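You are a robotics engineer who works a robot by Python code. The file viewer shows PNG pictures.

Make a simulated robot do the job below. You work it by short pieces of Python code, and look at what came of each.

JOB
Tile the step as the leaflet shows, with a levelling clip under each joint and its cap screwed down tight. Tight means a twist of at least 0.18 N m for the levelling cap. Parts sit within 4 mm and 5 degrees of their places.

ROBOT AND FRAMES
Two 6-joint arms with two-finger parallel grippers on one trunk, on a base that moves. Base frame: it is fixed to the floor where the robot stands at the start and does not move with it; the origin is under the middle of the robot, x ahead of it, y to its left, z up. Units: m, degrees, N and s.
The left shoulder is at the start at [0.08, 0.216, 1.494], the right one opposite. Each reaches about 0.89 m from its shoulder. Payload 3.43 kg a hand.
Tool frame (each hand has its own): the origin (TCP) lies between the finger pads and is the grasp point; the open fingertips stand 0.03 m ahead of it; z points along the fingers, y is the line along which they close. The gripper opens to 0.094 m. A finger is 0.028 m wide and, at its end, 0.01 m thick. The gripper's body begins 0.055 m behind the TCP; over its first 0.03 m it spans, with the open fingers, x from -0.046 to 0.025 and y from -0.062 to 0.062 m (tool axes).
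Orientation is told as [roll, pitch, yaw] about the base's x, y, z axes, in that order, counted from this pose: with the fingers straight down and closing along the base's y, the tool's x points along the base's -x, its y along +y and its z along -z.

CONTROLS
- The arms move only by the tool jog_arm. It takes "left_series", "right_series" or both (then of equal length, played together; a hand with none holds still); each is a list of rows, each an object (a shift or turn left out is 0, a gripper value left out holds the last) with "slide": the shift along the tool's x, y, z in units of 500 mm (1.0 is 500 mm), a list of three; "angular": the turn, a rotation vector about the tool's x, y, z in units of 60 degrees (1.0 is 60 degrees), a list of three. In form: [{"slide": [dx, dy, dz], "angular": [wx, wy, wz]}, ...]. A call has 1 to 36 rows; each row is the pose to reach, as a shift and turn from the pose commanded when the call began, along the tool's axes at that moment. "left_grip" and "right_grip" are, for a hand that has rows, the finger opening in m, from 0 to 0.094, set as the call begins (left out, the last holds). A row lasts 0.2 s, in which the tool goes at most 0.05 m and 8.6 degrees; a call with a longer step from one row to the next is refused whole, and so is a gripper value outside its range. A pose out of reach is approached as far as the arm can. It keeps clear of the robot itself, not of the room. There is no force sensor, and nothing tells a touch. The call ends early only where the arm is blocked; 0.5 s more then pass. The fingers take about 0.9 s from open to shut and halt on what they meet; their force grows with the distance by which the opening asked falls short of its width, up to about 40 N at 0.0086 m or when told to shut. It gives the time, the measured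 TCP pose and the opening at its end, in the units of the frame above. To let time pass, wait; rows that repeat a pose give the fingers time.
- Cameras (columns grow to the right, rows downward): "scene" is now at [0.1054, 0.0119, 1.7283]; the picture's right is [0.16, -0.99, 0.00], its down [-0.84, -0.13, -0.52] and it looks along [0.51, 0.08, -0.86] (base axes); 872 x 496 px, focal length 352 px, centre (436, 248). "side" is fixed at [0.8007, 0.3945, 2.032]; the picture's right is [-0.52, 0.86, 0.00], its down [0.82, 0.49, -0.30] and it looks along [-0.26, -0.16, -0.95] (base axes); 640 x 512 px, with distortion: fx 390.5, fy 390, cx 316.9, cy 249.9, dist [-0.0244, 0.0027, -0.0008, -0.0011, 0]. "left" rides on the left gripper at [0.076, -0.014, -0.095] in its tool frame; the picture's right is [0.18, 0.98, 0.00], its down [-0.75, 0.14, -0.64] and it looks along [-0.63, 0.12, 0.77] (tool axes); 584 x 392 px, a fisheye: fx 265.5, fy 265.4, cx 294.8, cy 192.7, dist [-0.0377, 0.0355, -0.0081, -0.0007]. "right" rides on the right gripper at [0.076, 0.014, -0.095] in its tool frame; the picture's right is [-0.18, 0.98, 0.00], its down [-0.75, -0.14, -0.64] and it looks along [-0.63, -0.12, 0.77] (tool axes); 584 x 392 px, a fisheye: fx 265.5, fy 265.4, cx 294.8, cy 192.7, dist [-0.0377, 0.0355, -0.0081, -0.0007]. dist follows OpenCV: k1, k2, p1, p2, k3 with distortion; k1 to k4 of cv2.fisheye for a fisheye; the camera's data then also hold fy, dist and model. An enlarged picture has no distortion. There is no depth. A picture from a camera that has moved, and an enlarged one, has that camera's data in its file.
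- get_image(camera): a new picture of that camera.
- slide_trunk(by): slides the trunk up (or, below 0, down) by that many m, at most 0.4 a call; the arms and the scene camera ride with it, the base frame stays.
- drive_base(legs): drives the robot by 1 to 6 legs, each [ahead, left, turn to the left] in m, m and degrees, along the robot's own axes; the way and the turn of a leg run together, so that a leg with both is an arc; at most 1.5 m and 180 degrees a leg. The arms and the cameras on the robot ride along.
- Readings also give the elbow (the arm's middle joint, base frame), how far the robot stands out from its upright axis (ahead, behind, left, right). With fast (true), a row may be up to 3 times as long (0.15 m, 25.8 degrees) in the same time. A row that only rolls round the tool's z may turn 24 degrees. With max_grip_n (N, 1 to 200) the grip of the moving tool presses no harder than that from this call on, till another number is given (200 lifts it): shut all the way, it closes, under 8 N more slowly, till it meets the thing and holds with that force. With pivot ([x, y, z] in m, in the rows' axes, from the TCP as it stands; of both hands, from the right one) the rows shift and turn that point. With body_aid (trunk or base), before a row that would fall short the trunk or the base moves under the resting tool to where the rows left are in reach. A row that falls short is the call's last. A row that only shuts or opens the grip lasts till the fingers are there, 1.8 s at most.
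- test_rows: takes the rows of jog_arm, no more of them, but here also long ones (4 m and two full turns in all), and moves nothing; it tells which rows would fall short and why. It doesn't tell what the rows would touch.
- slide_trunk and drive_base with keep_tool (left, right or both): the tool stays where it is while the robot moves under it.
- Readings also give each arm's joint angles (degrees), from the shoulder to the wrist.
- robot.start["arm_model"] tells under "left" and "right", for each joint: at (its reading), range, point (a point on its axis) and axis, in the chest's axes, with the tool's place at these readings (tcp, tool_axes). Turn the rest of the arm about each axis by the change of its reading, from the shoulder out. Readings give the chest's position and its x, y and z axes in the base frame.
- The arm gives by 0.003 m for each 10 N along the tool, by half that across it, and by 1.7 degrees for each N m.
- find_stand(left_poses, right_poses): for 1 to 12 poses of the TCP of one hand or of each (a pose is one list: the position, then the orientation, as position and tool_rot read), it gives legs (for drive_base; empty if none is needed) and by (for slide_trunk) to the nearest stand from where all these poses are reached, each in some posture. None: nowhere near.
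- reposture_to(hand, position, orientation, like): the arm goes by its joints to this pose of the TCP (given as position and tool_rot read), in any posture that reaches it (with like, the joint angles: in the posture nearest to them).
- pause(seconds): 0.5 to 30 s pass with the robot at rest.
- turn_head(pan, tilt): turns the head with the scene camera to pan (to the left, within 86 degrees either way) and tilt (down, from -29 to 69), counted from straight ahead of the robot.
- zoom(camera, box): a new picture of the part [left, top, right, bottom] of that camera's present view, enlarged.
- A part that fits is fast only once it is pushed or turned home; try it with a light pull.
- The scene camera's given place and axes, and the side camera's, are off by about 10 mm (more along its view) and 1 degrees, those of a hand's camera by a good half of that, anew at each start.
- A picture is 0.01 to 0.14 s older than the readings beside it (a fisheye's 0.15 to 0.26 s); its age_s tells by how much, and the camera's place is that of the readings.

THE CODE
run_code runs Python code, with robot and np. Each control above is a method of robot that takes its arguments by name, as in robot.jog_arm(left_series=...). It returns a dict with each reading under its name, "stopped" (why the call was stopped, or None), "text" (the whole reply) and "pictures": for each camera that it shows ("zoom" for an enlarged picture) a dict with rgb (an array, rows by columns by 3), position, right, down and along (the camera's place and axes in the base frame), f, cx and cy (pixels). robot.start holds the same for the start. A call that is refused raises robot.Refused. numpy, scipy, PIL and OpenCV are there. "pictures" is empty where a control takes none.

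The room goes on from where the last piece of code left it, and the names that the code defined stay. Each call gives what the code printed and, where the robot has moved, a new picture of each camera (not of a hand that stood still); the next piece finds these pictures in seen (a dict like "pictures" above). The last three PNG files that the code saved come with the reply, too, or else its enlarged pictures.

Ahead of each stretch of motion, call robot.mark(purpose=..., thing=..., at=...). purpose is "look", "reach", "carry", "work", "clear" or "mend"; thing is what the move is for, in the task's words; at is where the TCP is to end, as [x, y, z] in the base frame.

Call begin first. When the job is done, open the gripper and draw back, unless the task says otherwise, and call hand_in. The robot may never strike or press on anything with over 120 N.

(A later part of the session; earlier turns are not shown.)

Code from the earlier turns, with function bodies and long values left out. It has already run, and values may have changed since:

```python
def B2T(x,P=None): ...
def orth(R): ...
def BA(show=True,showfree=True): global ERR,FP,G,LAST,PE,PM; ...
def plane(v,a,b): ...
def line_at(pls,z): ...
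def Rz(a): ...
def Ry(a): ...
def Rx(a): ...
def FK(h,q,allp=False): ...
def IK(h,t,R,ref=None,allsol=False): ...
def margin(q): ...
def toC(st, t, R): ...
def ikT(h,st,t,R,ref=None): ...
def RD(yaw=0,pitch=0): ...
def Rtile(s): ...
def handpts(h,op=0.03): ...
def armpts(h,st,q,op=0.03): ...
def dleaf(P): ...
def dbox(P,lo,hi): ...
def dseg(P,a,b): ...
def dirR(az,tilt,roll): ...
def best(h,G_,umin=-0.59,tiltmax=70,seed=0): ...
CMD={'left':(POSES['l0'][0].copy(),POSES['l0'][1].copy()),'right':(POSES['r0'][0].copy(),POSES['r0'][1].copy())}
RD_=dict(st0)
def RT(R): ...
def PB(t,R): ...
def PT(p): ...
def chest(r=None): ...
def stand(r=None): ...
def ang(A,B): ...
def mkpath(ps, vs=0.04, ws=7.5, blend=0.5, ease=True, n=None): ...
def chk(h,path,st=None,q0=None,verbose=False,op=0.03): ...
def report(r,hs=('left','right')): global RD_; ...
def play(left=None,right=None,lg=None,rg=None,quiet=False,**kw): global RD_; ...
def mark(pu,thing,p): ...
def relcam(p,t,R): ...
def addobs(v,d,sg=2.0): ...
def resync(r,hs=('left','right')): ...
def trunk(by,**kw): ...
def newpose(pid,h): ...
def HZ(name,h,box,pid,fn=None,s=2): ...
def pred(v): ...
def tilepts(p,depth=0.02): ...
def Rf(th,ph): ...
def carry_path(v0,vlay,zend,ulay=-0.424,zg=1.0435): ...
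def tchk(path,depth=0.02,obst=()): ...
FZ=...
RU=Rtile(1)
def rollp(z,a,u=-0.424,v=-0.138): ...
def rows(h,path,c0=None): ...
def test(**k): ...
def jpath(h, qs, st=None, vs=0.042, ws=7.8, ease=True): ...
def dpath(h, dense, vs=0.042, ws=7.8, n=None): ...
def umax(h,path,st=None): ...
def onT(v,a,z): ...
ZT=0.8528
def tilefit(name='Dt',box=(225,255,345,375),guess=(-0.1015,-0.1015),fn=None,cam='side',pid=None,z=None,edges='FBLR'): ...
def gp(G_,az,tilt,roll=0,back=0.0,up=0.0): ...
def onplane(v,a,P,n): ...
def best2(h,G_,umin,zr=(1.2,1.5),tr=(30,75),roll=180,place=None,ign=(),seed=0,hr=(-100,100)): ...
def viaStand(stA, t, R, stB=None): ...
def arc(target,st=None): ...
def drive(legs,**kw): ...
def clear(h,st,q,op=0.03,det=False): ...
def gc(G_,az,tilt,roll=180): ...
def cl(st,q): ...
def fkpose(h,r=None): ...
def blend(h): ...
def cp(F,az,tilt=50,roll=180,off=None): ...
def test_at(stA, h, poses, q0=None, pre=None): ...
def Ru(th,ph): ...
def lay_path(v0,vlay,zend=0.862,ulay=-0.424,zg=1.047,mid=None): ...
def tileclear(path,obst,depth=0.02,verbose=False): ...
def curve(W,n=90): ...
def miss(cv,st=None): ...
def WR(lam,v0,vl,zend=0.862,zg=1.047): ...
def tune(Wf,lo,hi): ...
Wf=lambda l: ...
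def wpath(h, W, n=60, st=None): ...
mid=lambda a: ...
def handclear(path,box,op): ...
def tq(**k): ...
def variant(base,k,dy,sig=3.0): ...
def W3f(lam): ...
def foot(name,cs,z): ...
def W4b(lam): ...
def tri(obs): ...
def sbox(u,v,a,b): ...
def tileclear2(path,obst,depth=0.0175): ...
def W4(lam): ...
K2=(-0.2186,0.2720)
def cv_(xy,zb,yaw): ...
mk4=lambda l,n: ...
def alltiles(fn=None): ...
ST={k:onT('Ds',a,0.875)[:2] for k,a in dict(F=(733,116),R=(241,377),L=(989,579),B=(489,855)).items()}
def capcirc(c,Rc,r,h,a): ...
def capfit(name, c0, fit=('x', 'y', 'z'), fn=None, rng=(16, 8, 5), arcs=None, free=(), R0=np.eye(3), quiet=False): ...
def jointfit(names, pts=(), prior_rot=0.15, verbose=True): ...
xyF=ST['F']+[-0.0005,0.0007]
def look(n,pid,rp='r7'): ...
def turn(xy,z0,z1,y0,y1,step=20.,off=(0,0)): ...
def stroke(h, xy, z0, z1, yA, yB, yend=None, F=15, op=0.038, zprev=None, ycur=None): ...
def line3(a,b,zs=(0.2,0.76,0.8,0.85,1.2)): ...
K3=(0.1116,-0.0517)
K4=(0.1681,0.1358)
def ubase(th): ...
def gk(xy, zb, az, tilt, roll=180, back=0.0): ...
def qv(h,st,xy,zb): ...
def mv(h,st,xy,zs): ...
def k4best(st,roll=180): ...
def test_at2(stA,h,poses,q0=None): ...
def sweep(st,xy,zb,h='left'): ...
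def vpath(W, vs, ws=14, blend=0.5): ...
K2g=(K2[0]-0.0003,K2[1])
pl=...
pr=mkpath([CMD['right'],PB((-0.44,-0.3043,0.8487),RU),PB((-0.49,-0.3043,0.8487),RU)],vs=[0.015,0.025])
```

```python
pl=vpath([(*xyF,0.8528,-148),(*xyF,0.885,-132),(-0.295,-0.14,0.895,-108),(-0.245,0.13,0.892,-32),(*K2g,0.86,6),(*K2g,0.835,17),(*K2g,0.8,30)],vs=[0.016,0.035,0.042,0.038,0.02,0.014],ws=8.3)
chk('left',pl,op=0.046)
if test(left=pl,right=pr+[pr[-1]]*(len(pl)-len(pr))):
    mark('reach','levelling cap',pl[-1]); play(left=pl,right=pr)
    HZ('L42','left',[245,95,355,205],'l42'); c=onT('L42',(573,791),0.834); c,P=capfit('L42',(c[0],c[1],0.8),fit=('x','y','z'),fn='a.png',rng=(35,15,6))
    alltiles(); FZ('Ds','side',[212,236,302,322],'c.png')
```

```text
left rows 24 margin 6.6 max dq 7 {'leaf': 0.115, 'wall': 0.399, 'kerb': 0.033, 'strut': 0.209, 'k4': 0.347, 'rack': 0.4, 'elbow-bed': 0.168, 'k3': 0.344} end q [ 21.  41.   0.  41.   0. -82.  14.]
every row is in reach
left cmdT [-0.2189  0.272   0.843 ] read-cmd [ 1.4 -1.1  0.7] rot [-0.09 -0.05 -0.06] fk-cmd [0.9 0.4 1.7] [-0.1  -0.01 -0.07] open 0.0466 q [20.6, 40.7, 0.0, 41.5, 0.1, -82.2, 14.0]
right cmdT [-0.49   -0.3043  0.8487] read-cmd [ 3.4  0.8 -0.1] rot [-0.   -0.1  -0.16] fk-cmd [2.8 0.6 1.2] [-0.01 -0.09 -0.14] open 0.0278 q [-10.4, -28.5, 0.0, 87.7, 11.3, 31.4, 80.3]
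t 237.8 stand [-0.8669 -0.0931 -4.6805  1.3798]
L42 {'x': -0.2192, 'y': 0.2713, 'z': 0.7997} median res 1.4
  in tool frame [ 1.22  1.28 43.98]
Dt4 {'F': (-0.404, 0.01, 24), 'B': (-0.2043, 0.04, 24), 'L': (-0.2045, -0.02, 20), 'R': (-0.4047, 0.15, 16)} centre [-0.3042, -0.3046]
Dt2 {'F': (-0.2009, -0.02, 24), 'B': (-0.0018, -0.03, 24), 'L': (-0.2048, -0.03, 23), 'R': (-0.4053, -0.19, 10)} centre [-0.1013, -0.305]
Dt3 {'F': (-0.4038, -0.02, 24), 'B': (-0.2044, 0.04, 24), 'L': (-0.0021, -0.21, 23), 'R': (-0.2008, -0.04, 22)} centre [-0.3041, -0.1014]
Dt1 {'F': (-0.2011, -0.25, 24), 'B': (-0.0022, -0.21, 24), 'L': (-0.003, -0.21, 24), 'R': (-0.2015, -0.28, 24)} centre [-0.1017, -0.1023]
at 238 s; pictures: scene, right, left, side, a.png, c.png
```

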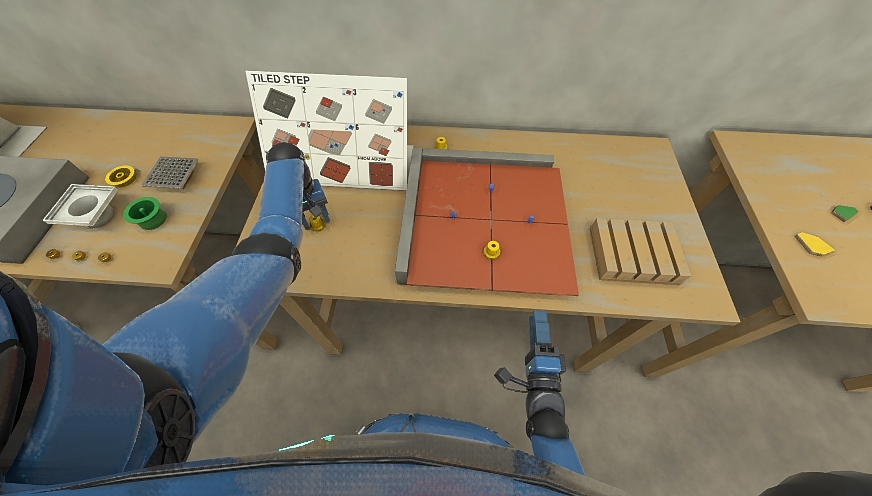

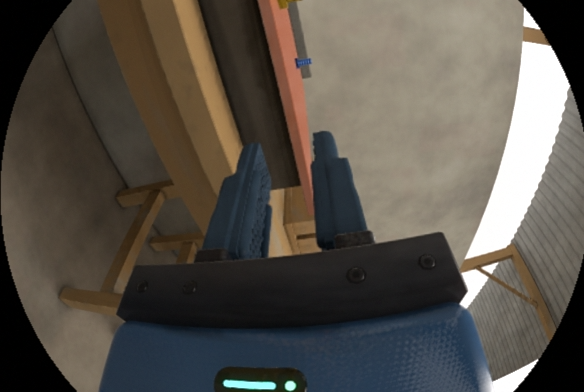

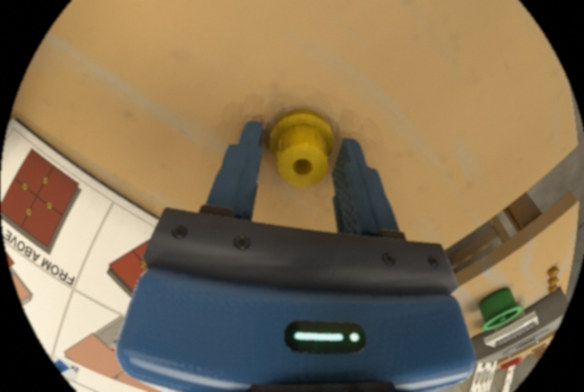

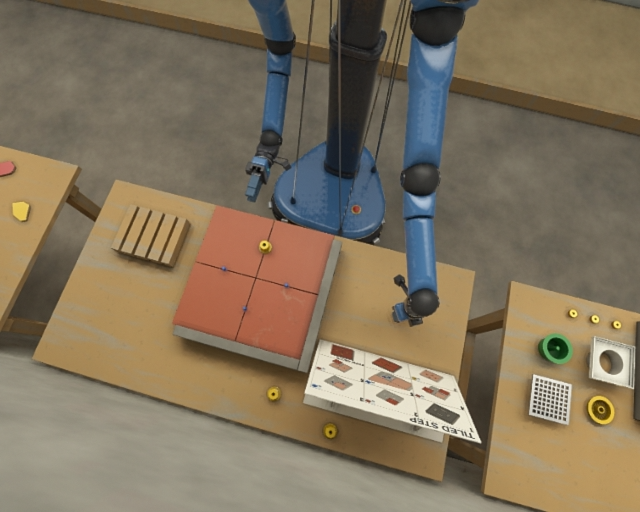

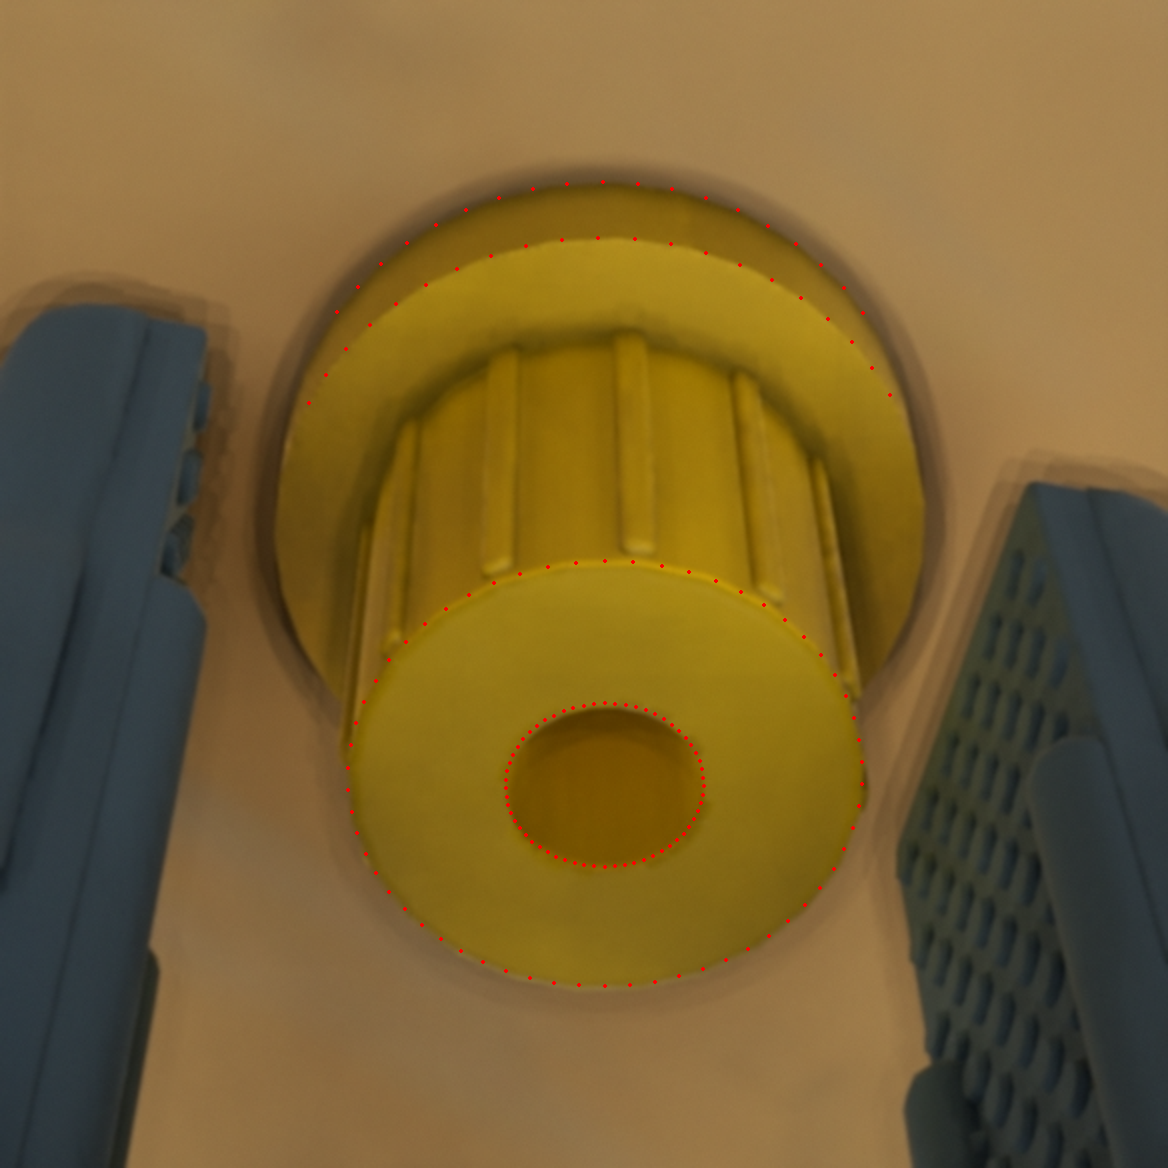

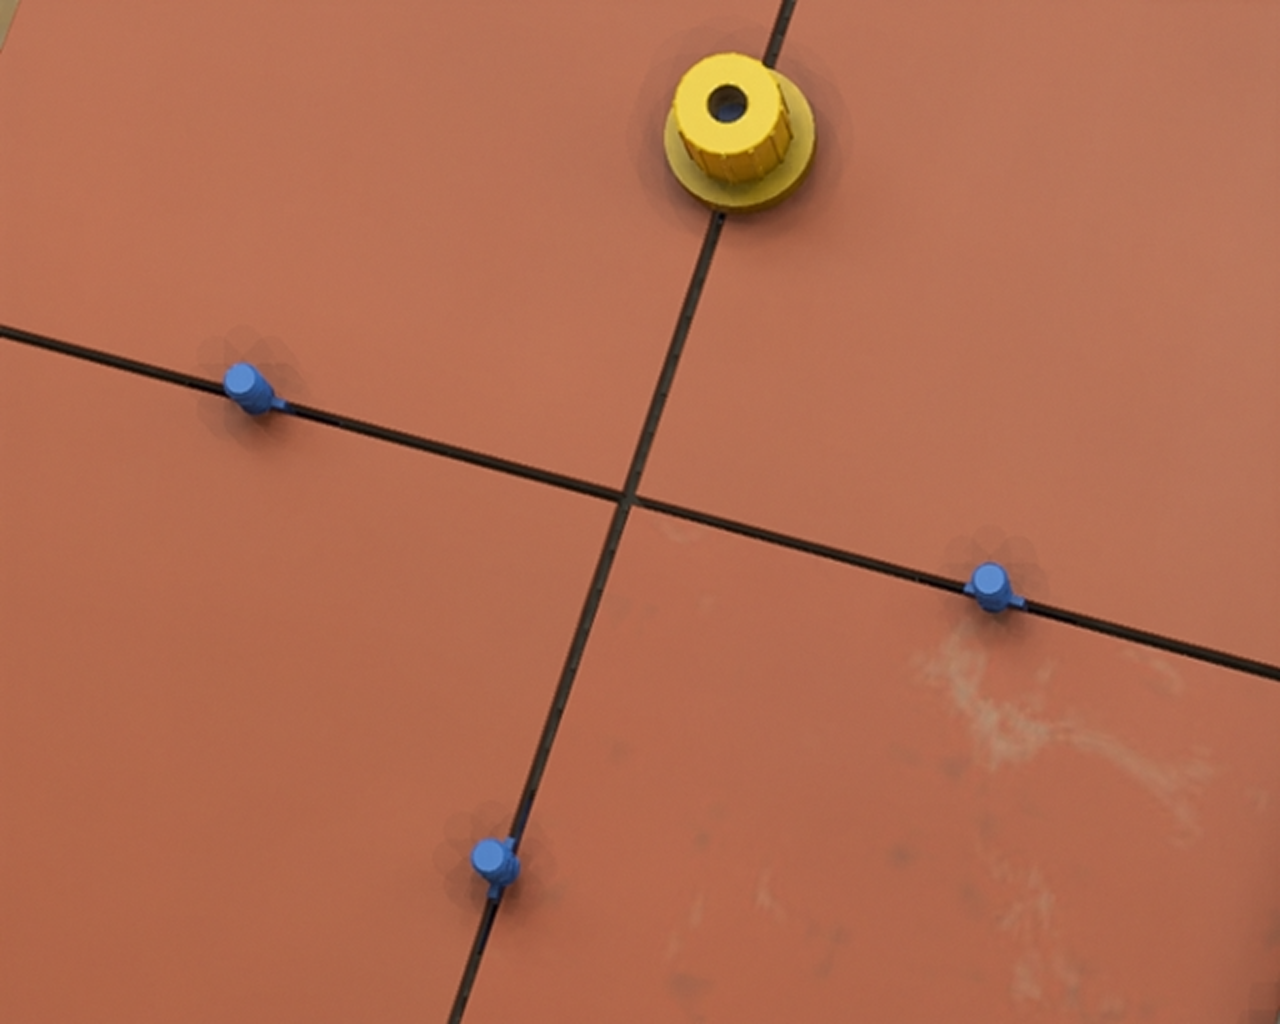

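```python
JL=[(1,-0.20265,-0.40,-0.21),(1,-0.20315,-0.195,-0.005),(0,-0.20275,-0.195,-0.005),(0,-0.2026,-0.40,-0.21)]
ST.update({k:onT('Ds',a,0.875)[:2] for k,a in dict(R=(241,380),L=(989,579),B=(489,855)).items()}); print(ST)
t,R=CMD['left']; g=(t+R@np.array([0.0010,0.0012,0]),R); k2=B2T(g[0])[:2]
xyL=ST['L']+[-0.0005,0.0005]
pc=vpath([(*k2,0.8,30),(*k2,0.83,42),(-0.214,0.19,0.885,70),(-0.206,0.0,0.897,116),(*xyL,0.895,141),(*xyL,0.883,147)],vs=[0.018,0.038,0.042,0.03,0.008],ws=8.3)
chk('left',pc)
if test(left=pc):
    mark('reach','levelling cap',g); play(left=[g],quiet=True); r=play(left=[g],lg=0.0,max_grip_n=20)
    if 0.024<r['left_opening']<0.032:
        mark('carry','levelling cap',cv_(xyL,0.866,147)); play(left=pc+[pc[-1]])
def look(n,pid,fn='b.png',box=[60,0,420,260]):
    HZ(n,'left',[245,80,355,205],pid,fn); HZ(n+'w','left',box,pid,'a.png')
    t=PT(CMD['left'])[0]
    c,P=capfit(n,onT(n,(580,838),t[2]-0.0115)-[0,0,0.034],arcs=[('rk','H',-50,50),('rk','H',150,210),('rh','H',-180,180),('rf','hf',-45,45),('rf',None,-45,45)],rng=(30,12,5))
    cor=jointfit([n+'w',n]); print('cap underside',cor(c).round(4)); return cor(c)
cc=look('L43','l43',box=[160,0,520,260]); print(ST['L'])
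```

```text
{'F': array([-0.3046, -0.2024]), 'R': array([-0.2023, -0.3039]), 'L': array([-0.2028, -0.1017]), 'B': array([-0.1019, -0.203 ])}
left rows 17 margin 4.1 max dq 12 {'leaf': 0.12, 'wall': 0.33, 'kerb': 0.034, 'strut': 0.173, 'k4': 0.344, 'rack': 0.495, 'elbow-bed': 0.188, 'k3': 0.285} end q [-16.  46.   0.  46.   0. -92. 168.]
every row is in reach
left cmdT [-0.2204  0.2725  0.843 ] read-cmd [2.5 0.3 0.7] rot [-0.19  0.12 -0.16] fk-cmd [1.1 0.5 1.5] [-0.12  0.07 -0.17] open 0.0253 q [20.7, 40.6, 0.0, 41.6, 0.1, -82.3, 13.8]
t 239.8 stand [-0.8672 -0.0932 -4.6805  1.3798]
left cmdT [-0.2033 -0.1012  0.926 ] read-cmd [-0.3  0.  -0.3] rot [-0.05 -0.08  0.04] fk-cmd [-0.9  0.8  0.9] [-0.05 -0.09  0.12] open 0.0253 q [-16.2, 46.0, 0.0, 46.5, 0.0, -92.4, 168.0]
t 243.6 stand [-0.8669 -0.0929 -4.6805  1.3798]
L43 {'x': -0.2036, 'y': -0.1012, 'z': 0.8816} median res 0.94
  in tool frame [-0.05 -0.02 44.08]
n 84 shift [-0.44 -0.94  1.03] rot [ 0.19 -0.12 -0.41] res mm 0.06 true TCP [-0.2041 -0.1021  0.9267]
cap underside [-0.204  -0.102   0.8826]
[-0.2028 -0.1017]
at 244 s; pictures: scene, left, side, b.png, a.png
```

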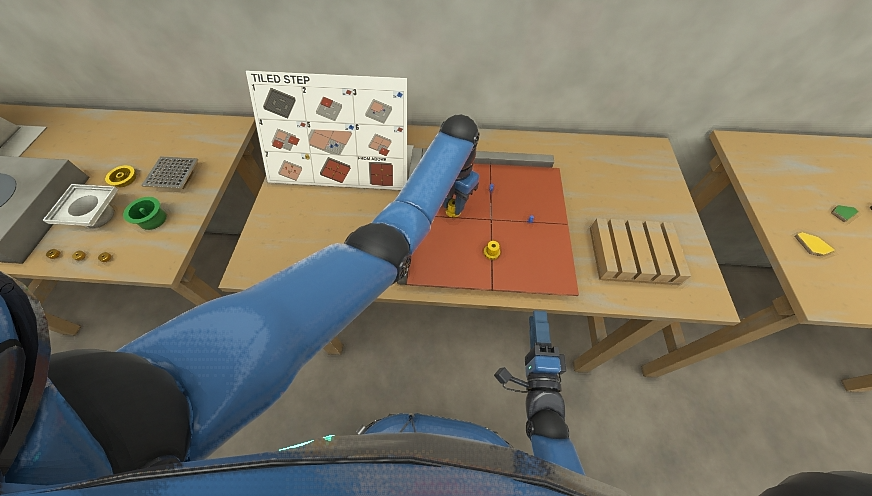

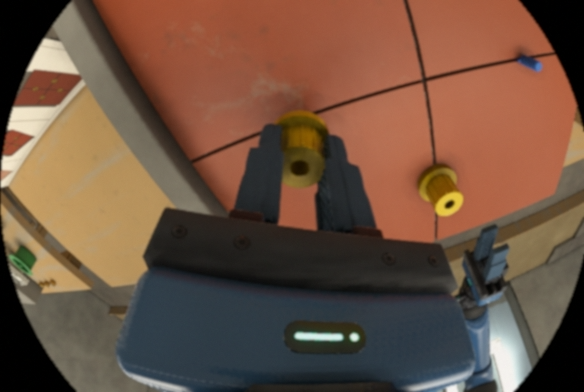

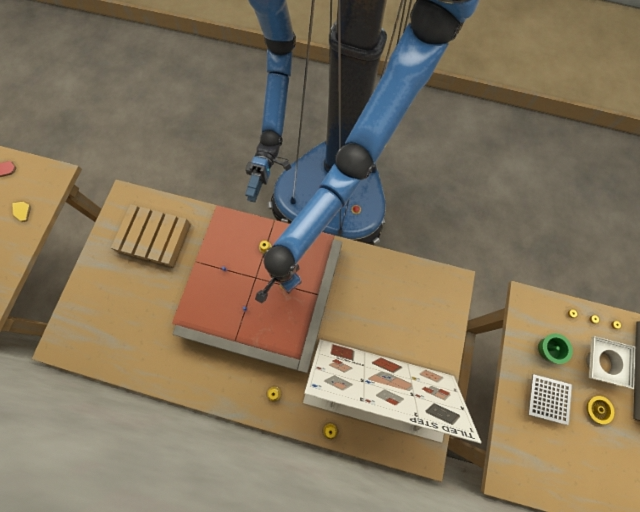

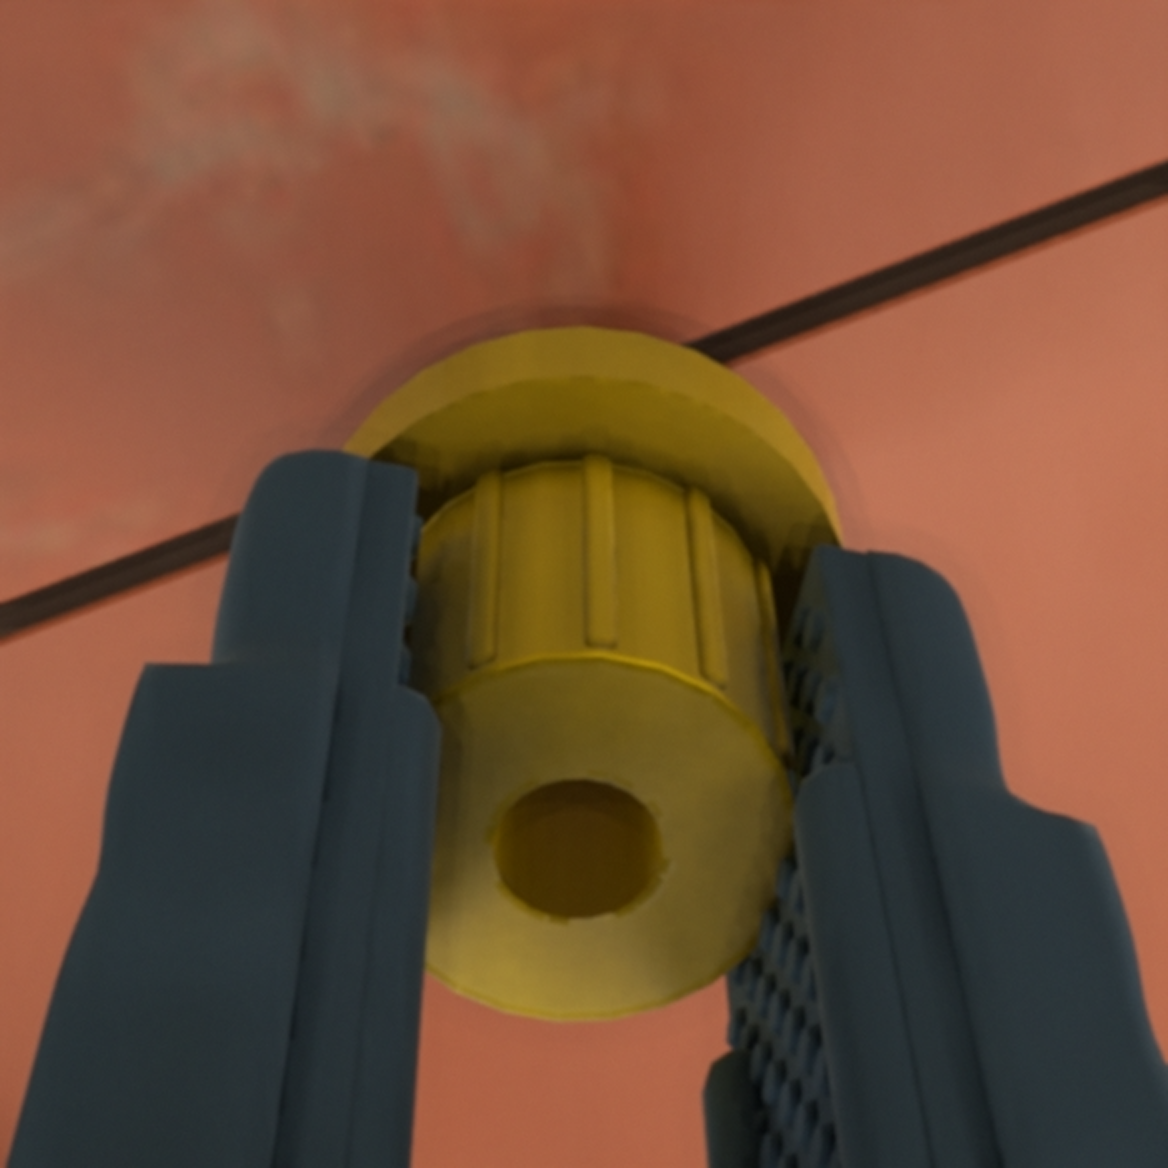

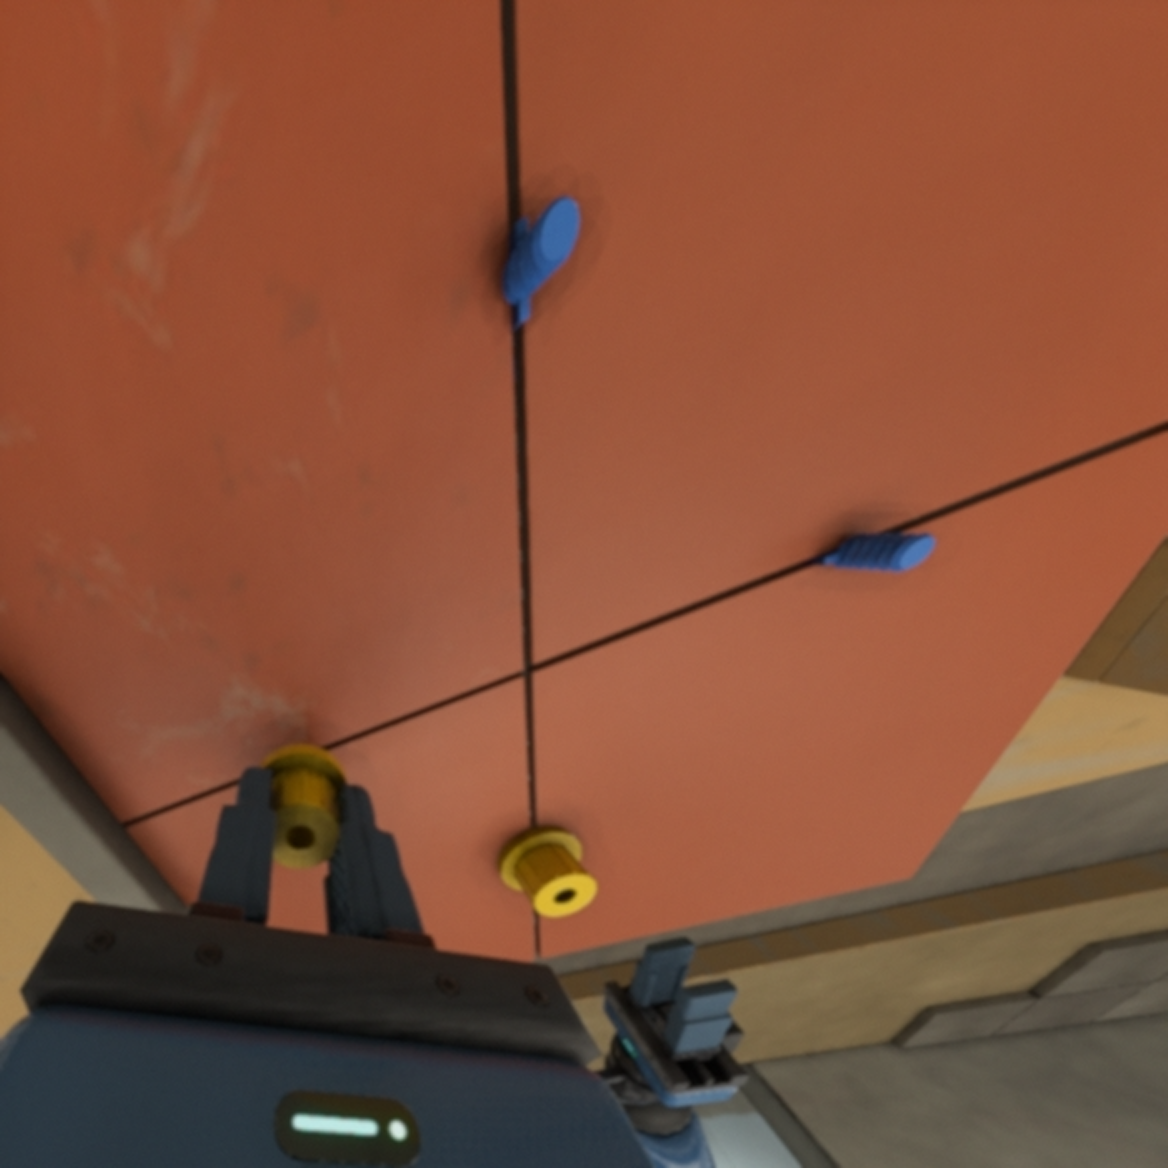

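```python
ST['F']=onT('Ds',(727,104),ZT+0.034)[:2]; print(ST['F'])
c,P=capfit('L43',(-0.2036,-0.1012,0.8816),arcs=[('rk','H',-50,50),('rk','H',150,210),('rh','H',-180,180),('rf','hf',-45,45),('rf',None,-45,45)],rng=(10,5))
cor=jointfit(['L43w','L43'],pts=[('L43w',(559,228),(*ST['B'],0.875)),('L43w',(916,551),(*ST['R'],0.875)),('L43w',(566,895),(*ST['F'],ZT+0.034)),('L43w',(912,877),(-0.404,-0.4049,ZT))]); print(cor(c).round(4),ST['L'])
```

```text
[-0.3041 -0.2023]
L43 {'x': -0.2036, 'y': -0.1012, 'z': 0.8817} median res 0.99
  in tool frame [-0.03 -0.02 44.04]
n 83 shift [-1.67 -1.02 -0.95] rot [-0.15 -0.45 -0.27] res mm 0.05 true TCP [-0.2053 -0.1022  0.9248]
[-0.2049 -0.1023  0.8807] [-0.2028 -0.1017]
at 244 s; pictures: none, as the robot has not moved
```

```python
FZ('Dk','side',[268,262,308,302],'a.png'); FZ('Sk','scene',[432,188,482,228],'b.png'); HZ('R8','right',[250,0,400,10],'r8','c.png')
```

```text
at 244 s; pictures: a.png, b.png, c.png
```

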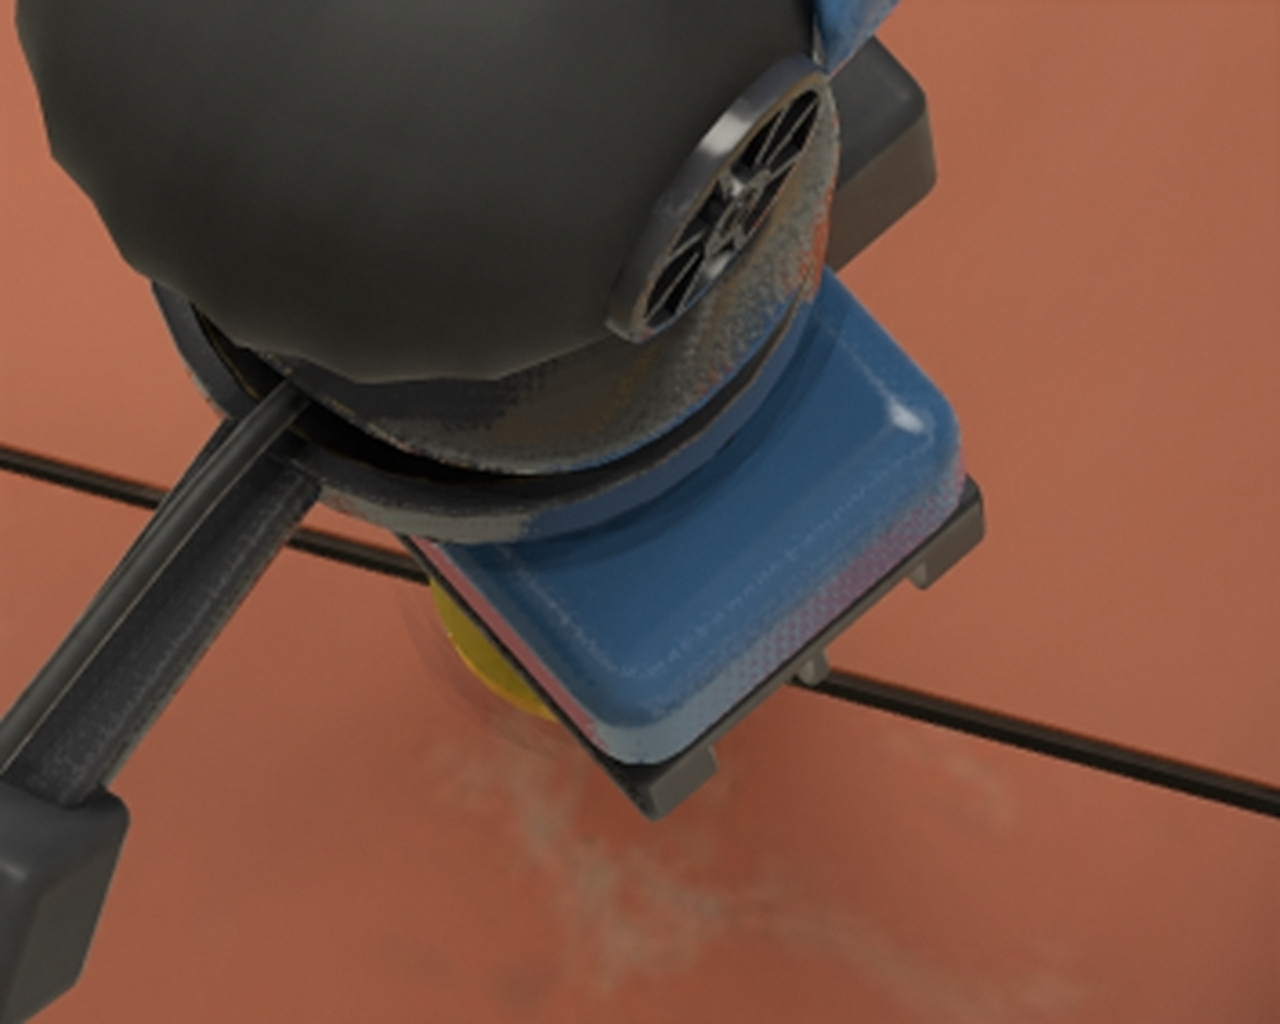

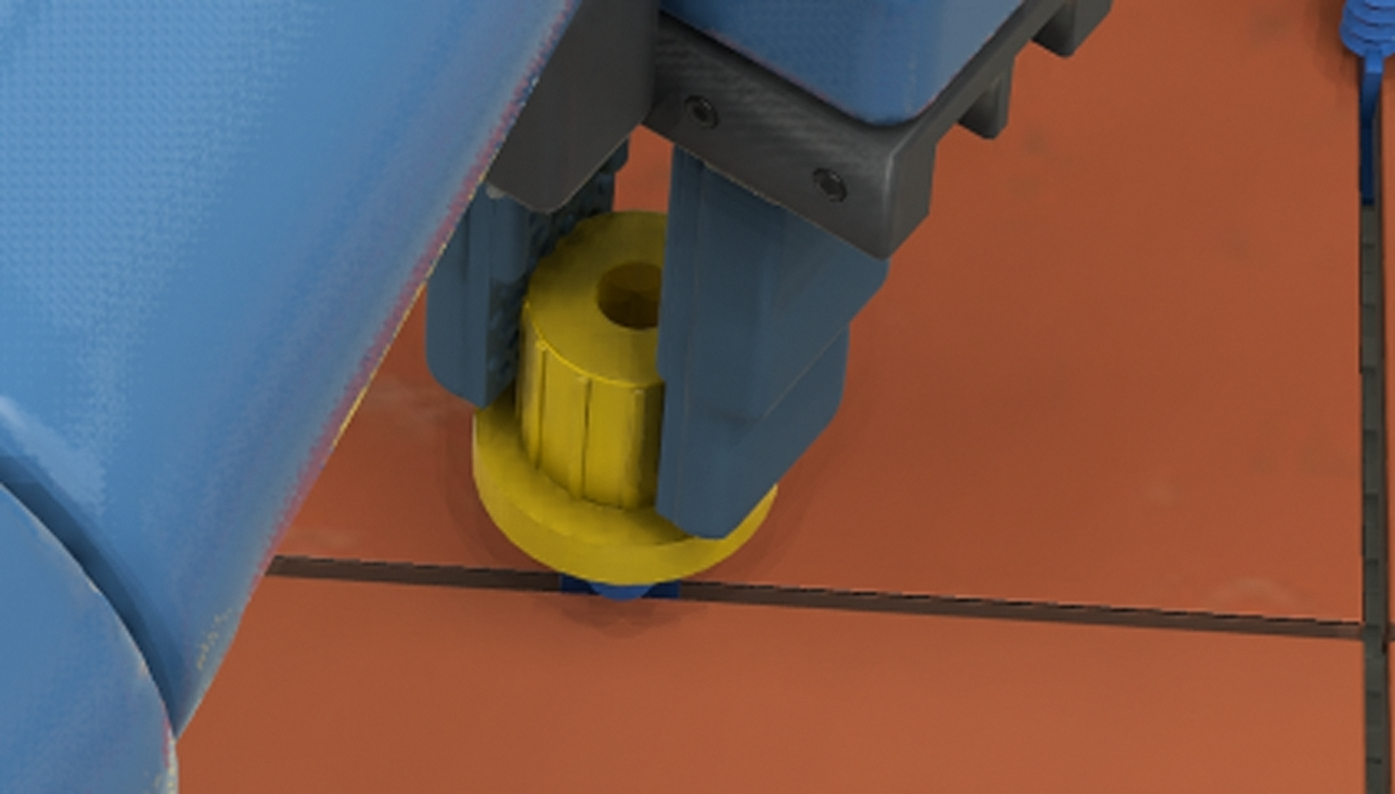

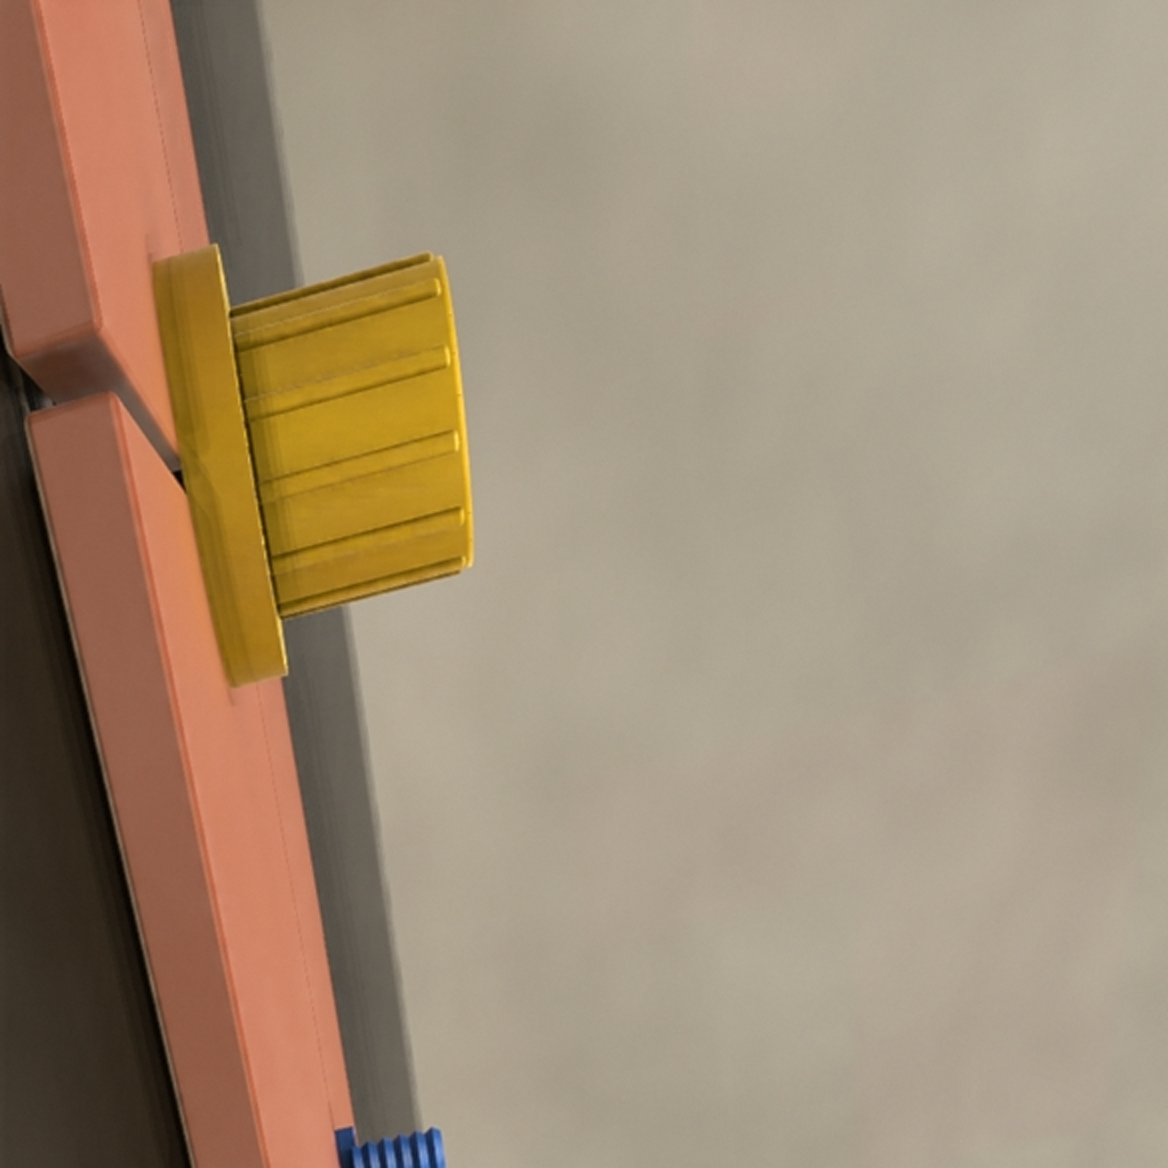

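```python
o=onT('Sk',(621,588),ZT)-np.array([*ST['L'],ZT]); print('scene offset',o.round(4), onT('Sk',(1374,632),ZT).round(4))
for z in(0.880,0.881,0.882,0.883): print(z,(onT('Sk',(641,295),z+0.034)-o).round(4))
c2,P=capfit('Sk',onT('Sk',(641,295),0.9155)-[0,0,0.034],fit=('x','y'),arcs=[('rk','H',-100,10),('rh','H',-150,10),('rf','hf',-70,15),('rf',None,-70,70)],fn='a.png',rng=(8,4)); print((c2-o).round(4))
```

```text
scene offset [-0.0001 -0.0002  0.    ] [-0.2029 -0.2024  0.8528]
0.88 [-0.202  -0.1014  0.914 ]
0.881 [-0.2028 -0.1013  0.915 ]
0.882 [-0.2036 -0.1013  0.916 ]
0.883 [-0.2044 -0.1013  0.917 ]
Sk {'x': -0.2034, 'y': -0.1013} median res 0.46
[-0.2033 -0.101   0.8815]
at 244 s; pictures: a.png
```

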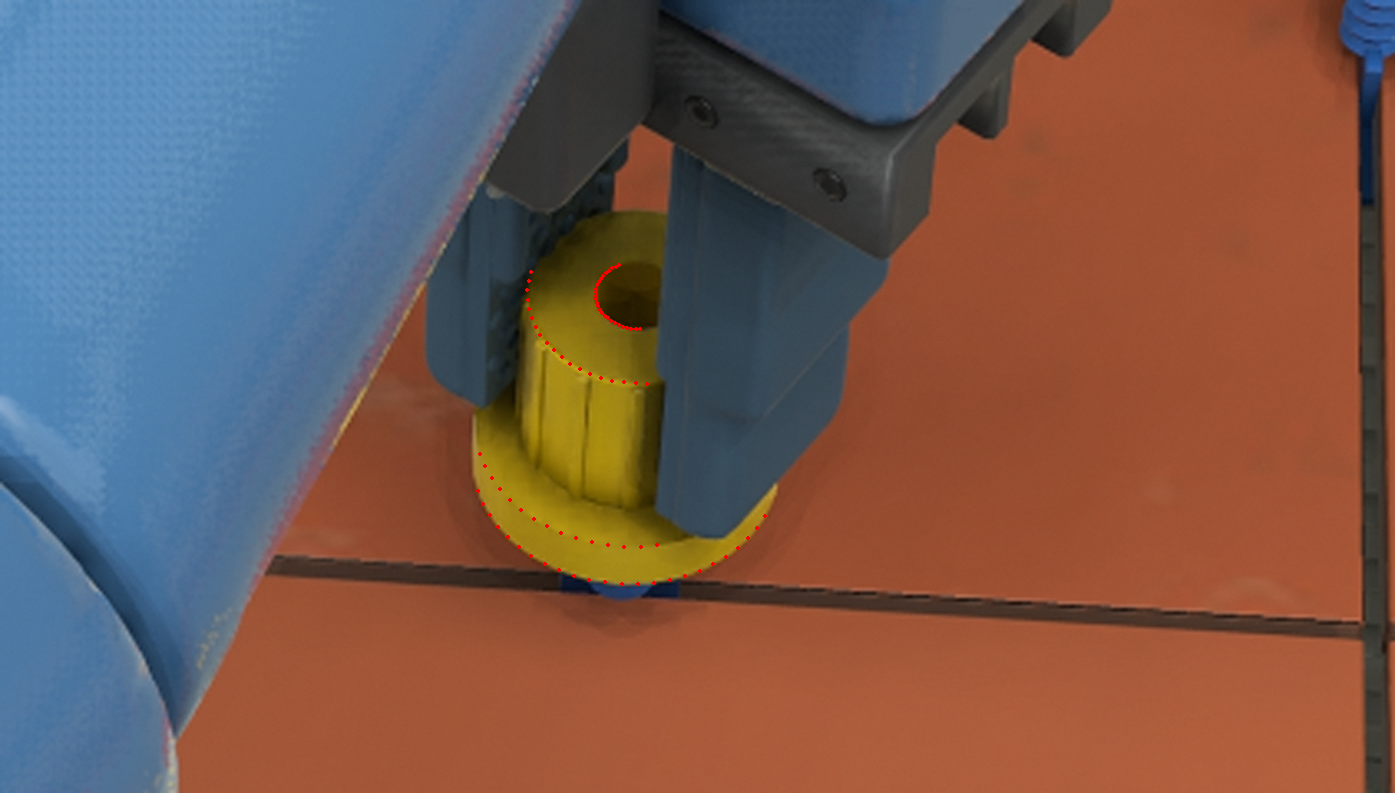

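```python
xyL=xyL+[0.0012,0.0]
dn=vpath([(*PT(CMD['left'])[0][:2],0.883,147),(*xyL,0.879,147),(*xyL,0.869,147.5),(*xyL,0.8635,148)],vs=[0.004,0.007,0.004],ws=8)
tp=turn(xyL,0.8635,0.8613,148,-190,step=23)
if test(left=dn+tp):
    play(left=dn); mark('work','levelling cap',tp[-1]); play(left=tp,max_grip_n=24)
    cc=look('L44','l44',box=[160,0,520,260]); FZ('Sk','scene',[432,188,482,228],'c.png')
```

```text
every row is in reach
left cmdT [-0.2021 -0.1012  0.9065] read-cmd [1.3 0.8 4.2] rot [ 0.11  0.17 -0.06] fk-cmd [0.4 0.8 3.9] [ 0.07  0.12 -0.08] open 0.0253 q [-16.1, 47.8, 0.0, 40.0, 0.0, -88.0, 168.7]
t 245.0 stand [-0.8681 -0.0929 -4.6793  1.3794]
left cmdT [-0.2021 -0.1012  0.9043] read-cmd [ 0.2 -0.8  2.6] rot [0.   0.   0.24] fk-cmd [ 0.1 -1.3  3.2] [-0.   -0.03  0.21] open 0.0251 q [-16.2, 47.4, 0.0, 40.2, 0.0, -87.6, -168.9]
t 248.8 stand [-0.8668 -0.0943 -4.6861  1.38  ]
L44 {'x': -0.2019, 'y': -0.102, 'z': 0.8629} median res 0.82
  in tool frame [ 0.01 -0.03 44.04]
n 82 shift [-0.26  0.04  0.54] rot [0.07 0.35 0.14] res mm 0.07 true TCP [-0.2022 -0.102   0.9074]
cap underside [-0.2024 -0.1019  0.8634]
at 249 s; pictures: scene, left, side, b.png, a.png, c.png
```

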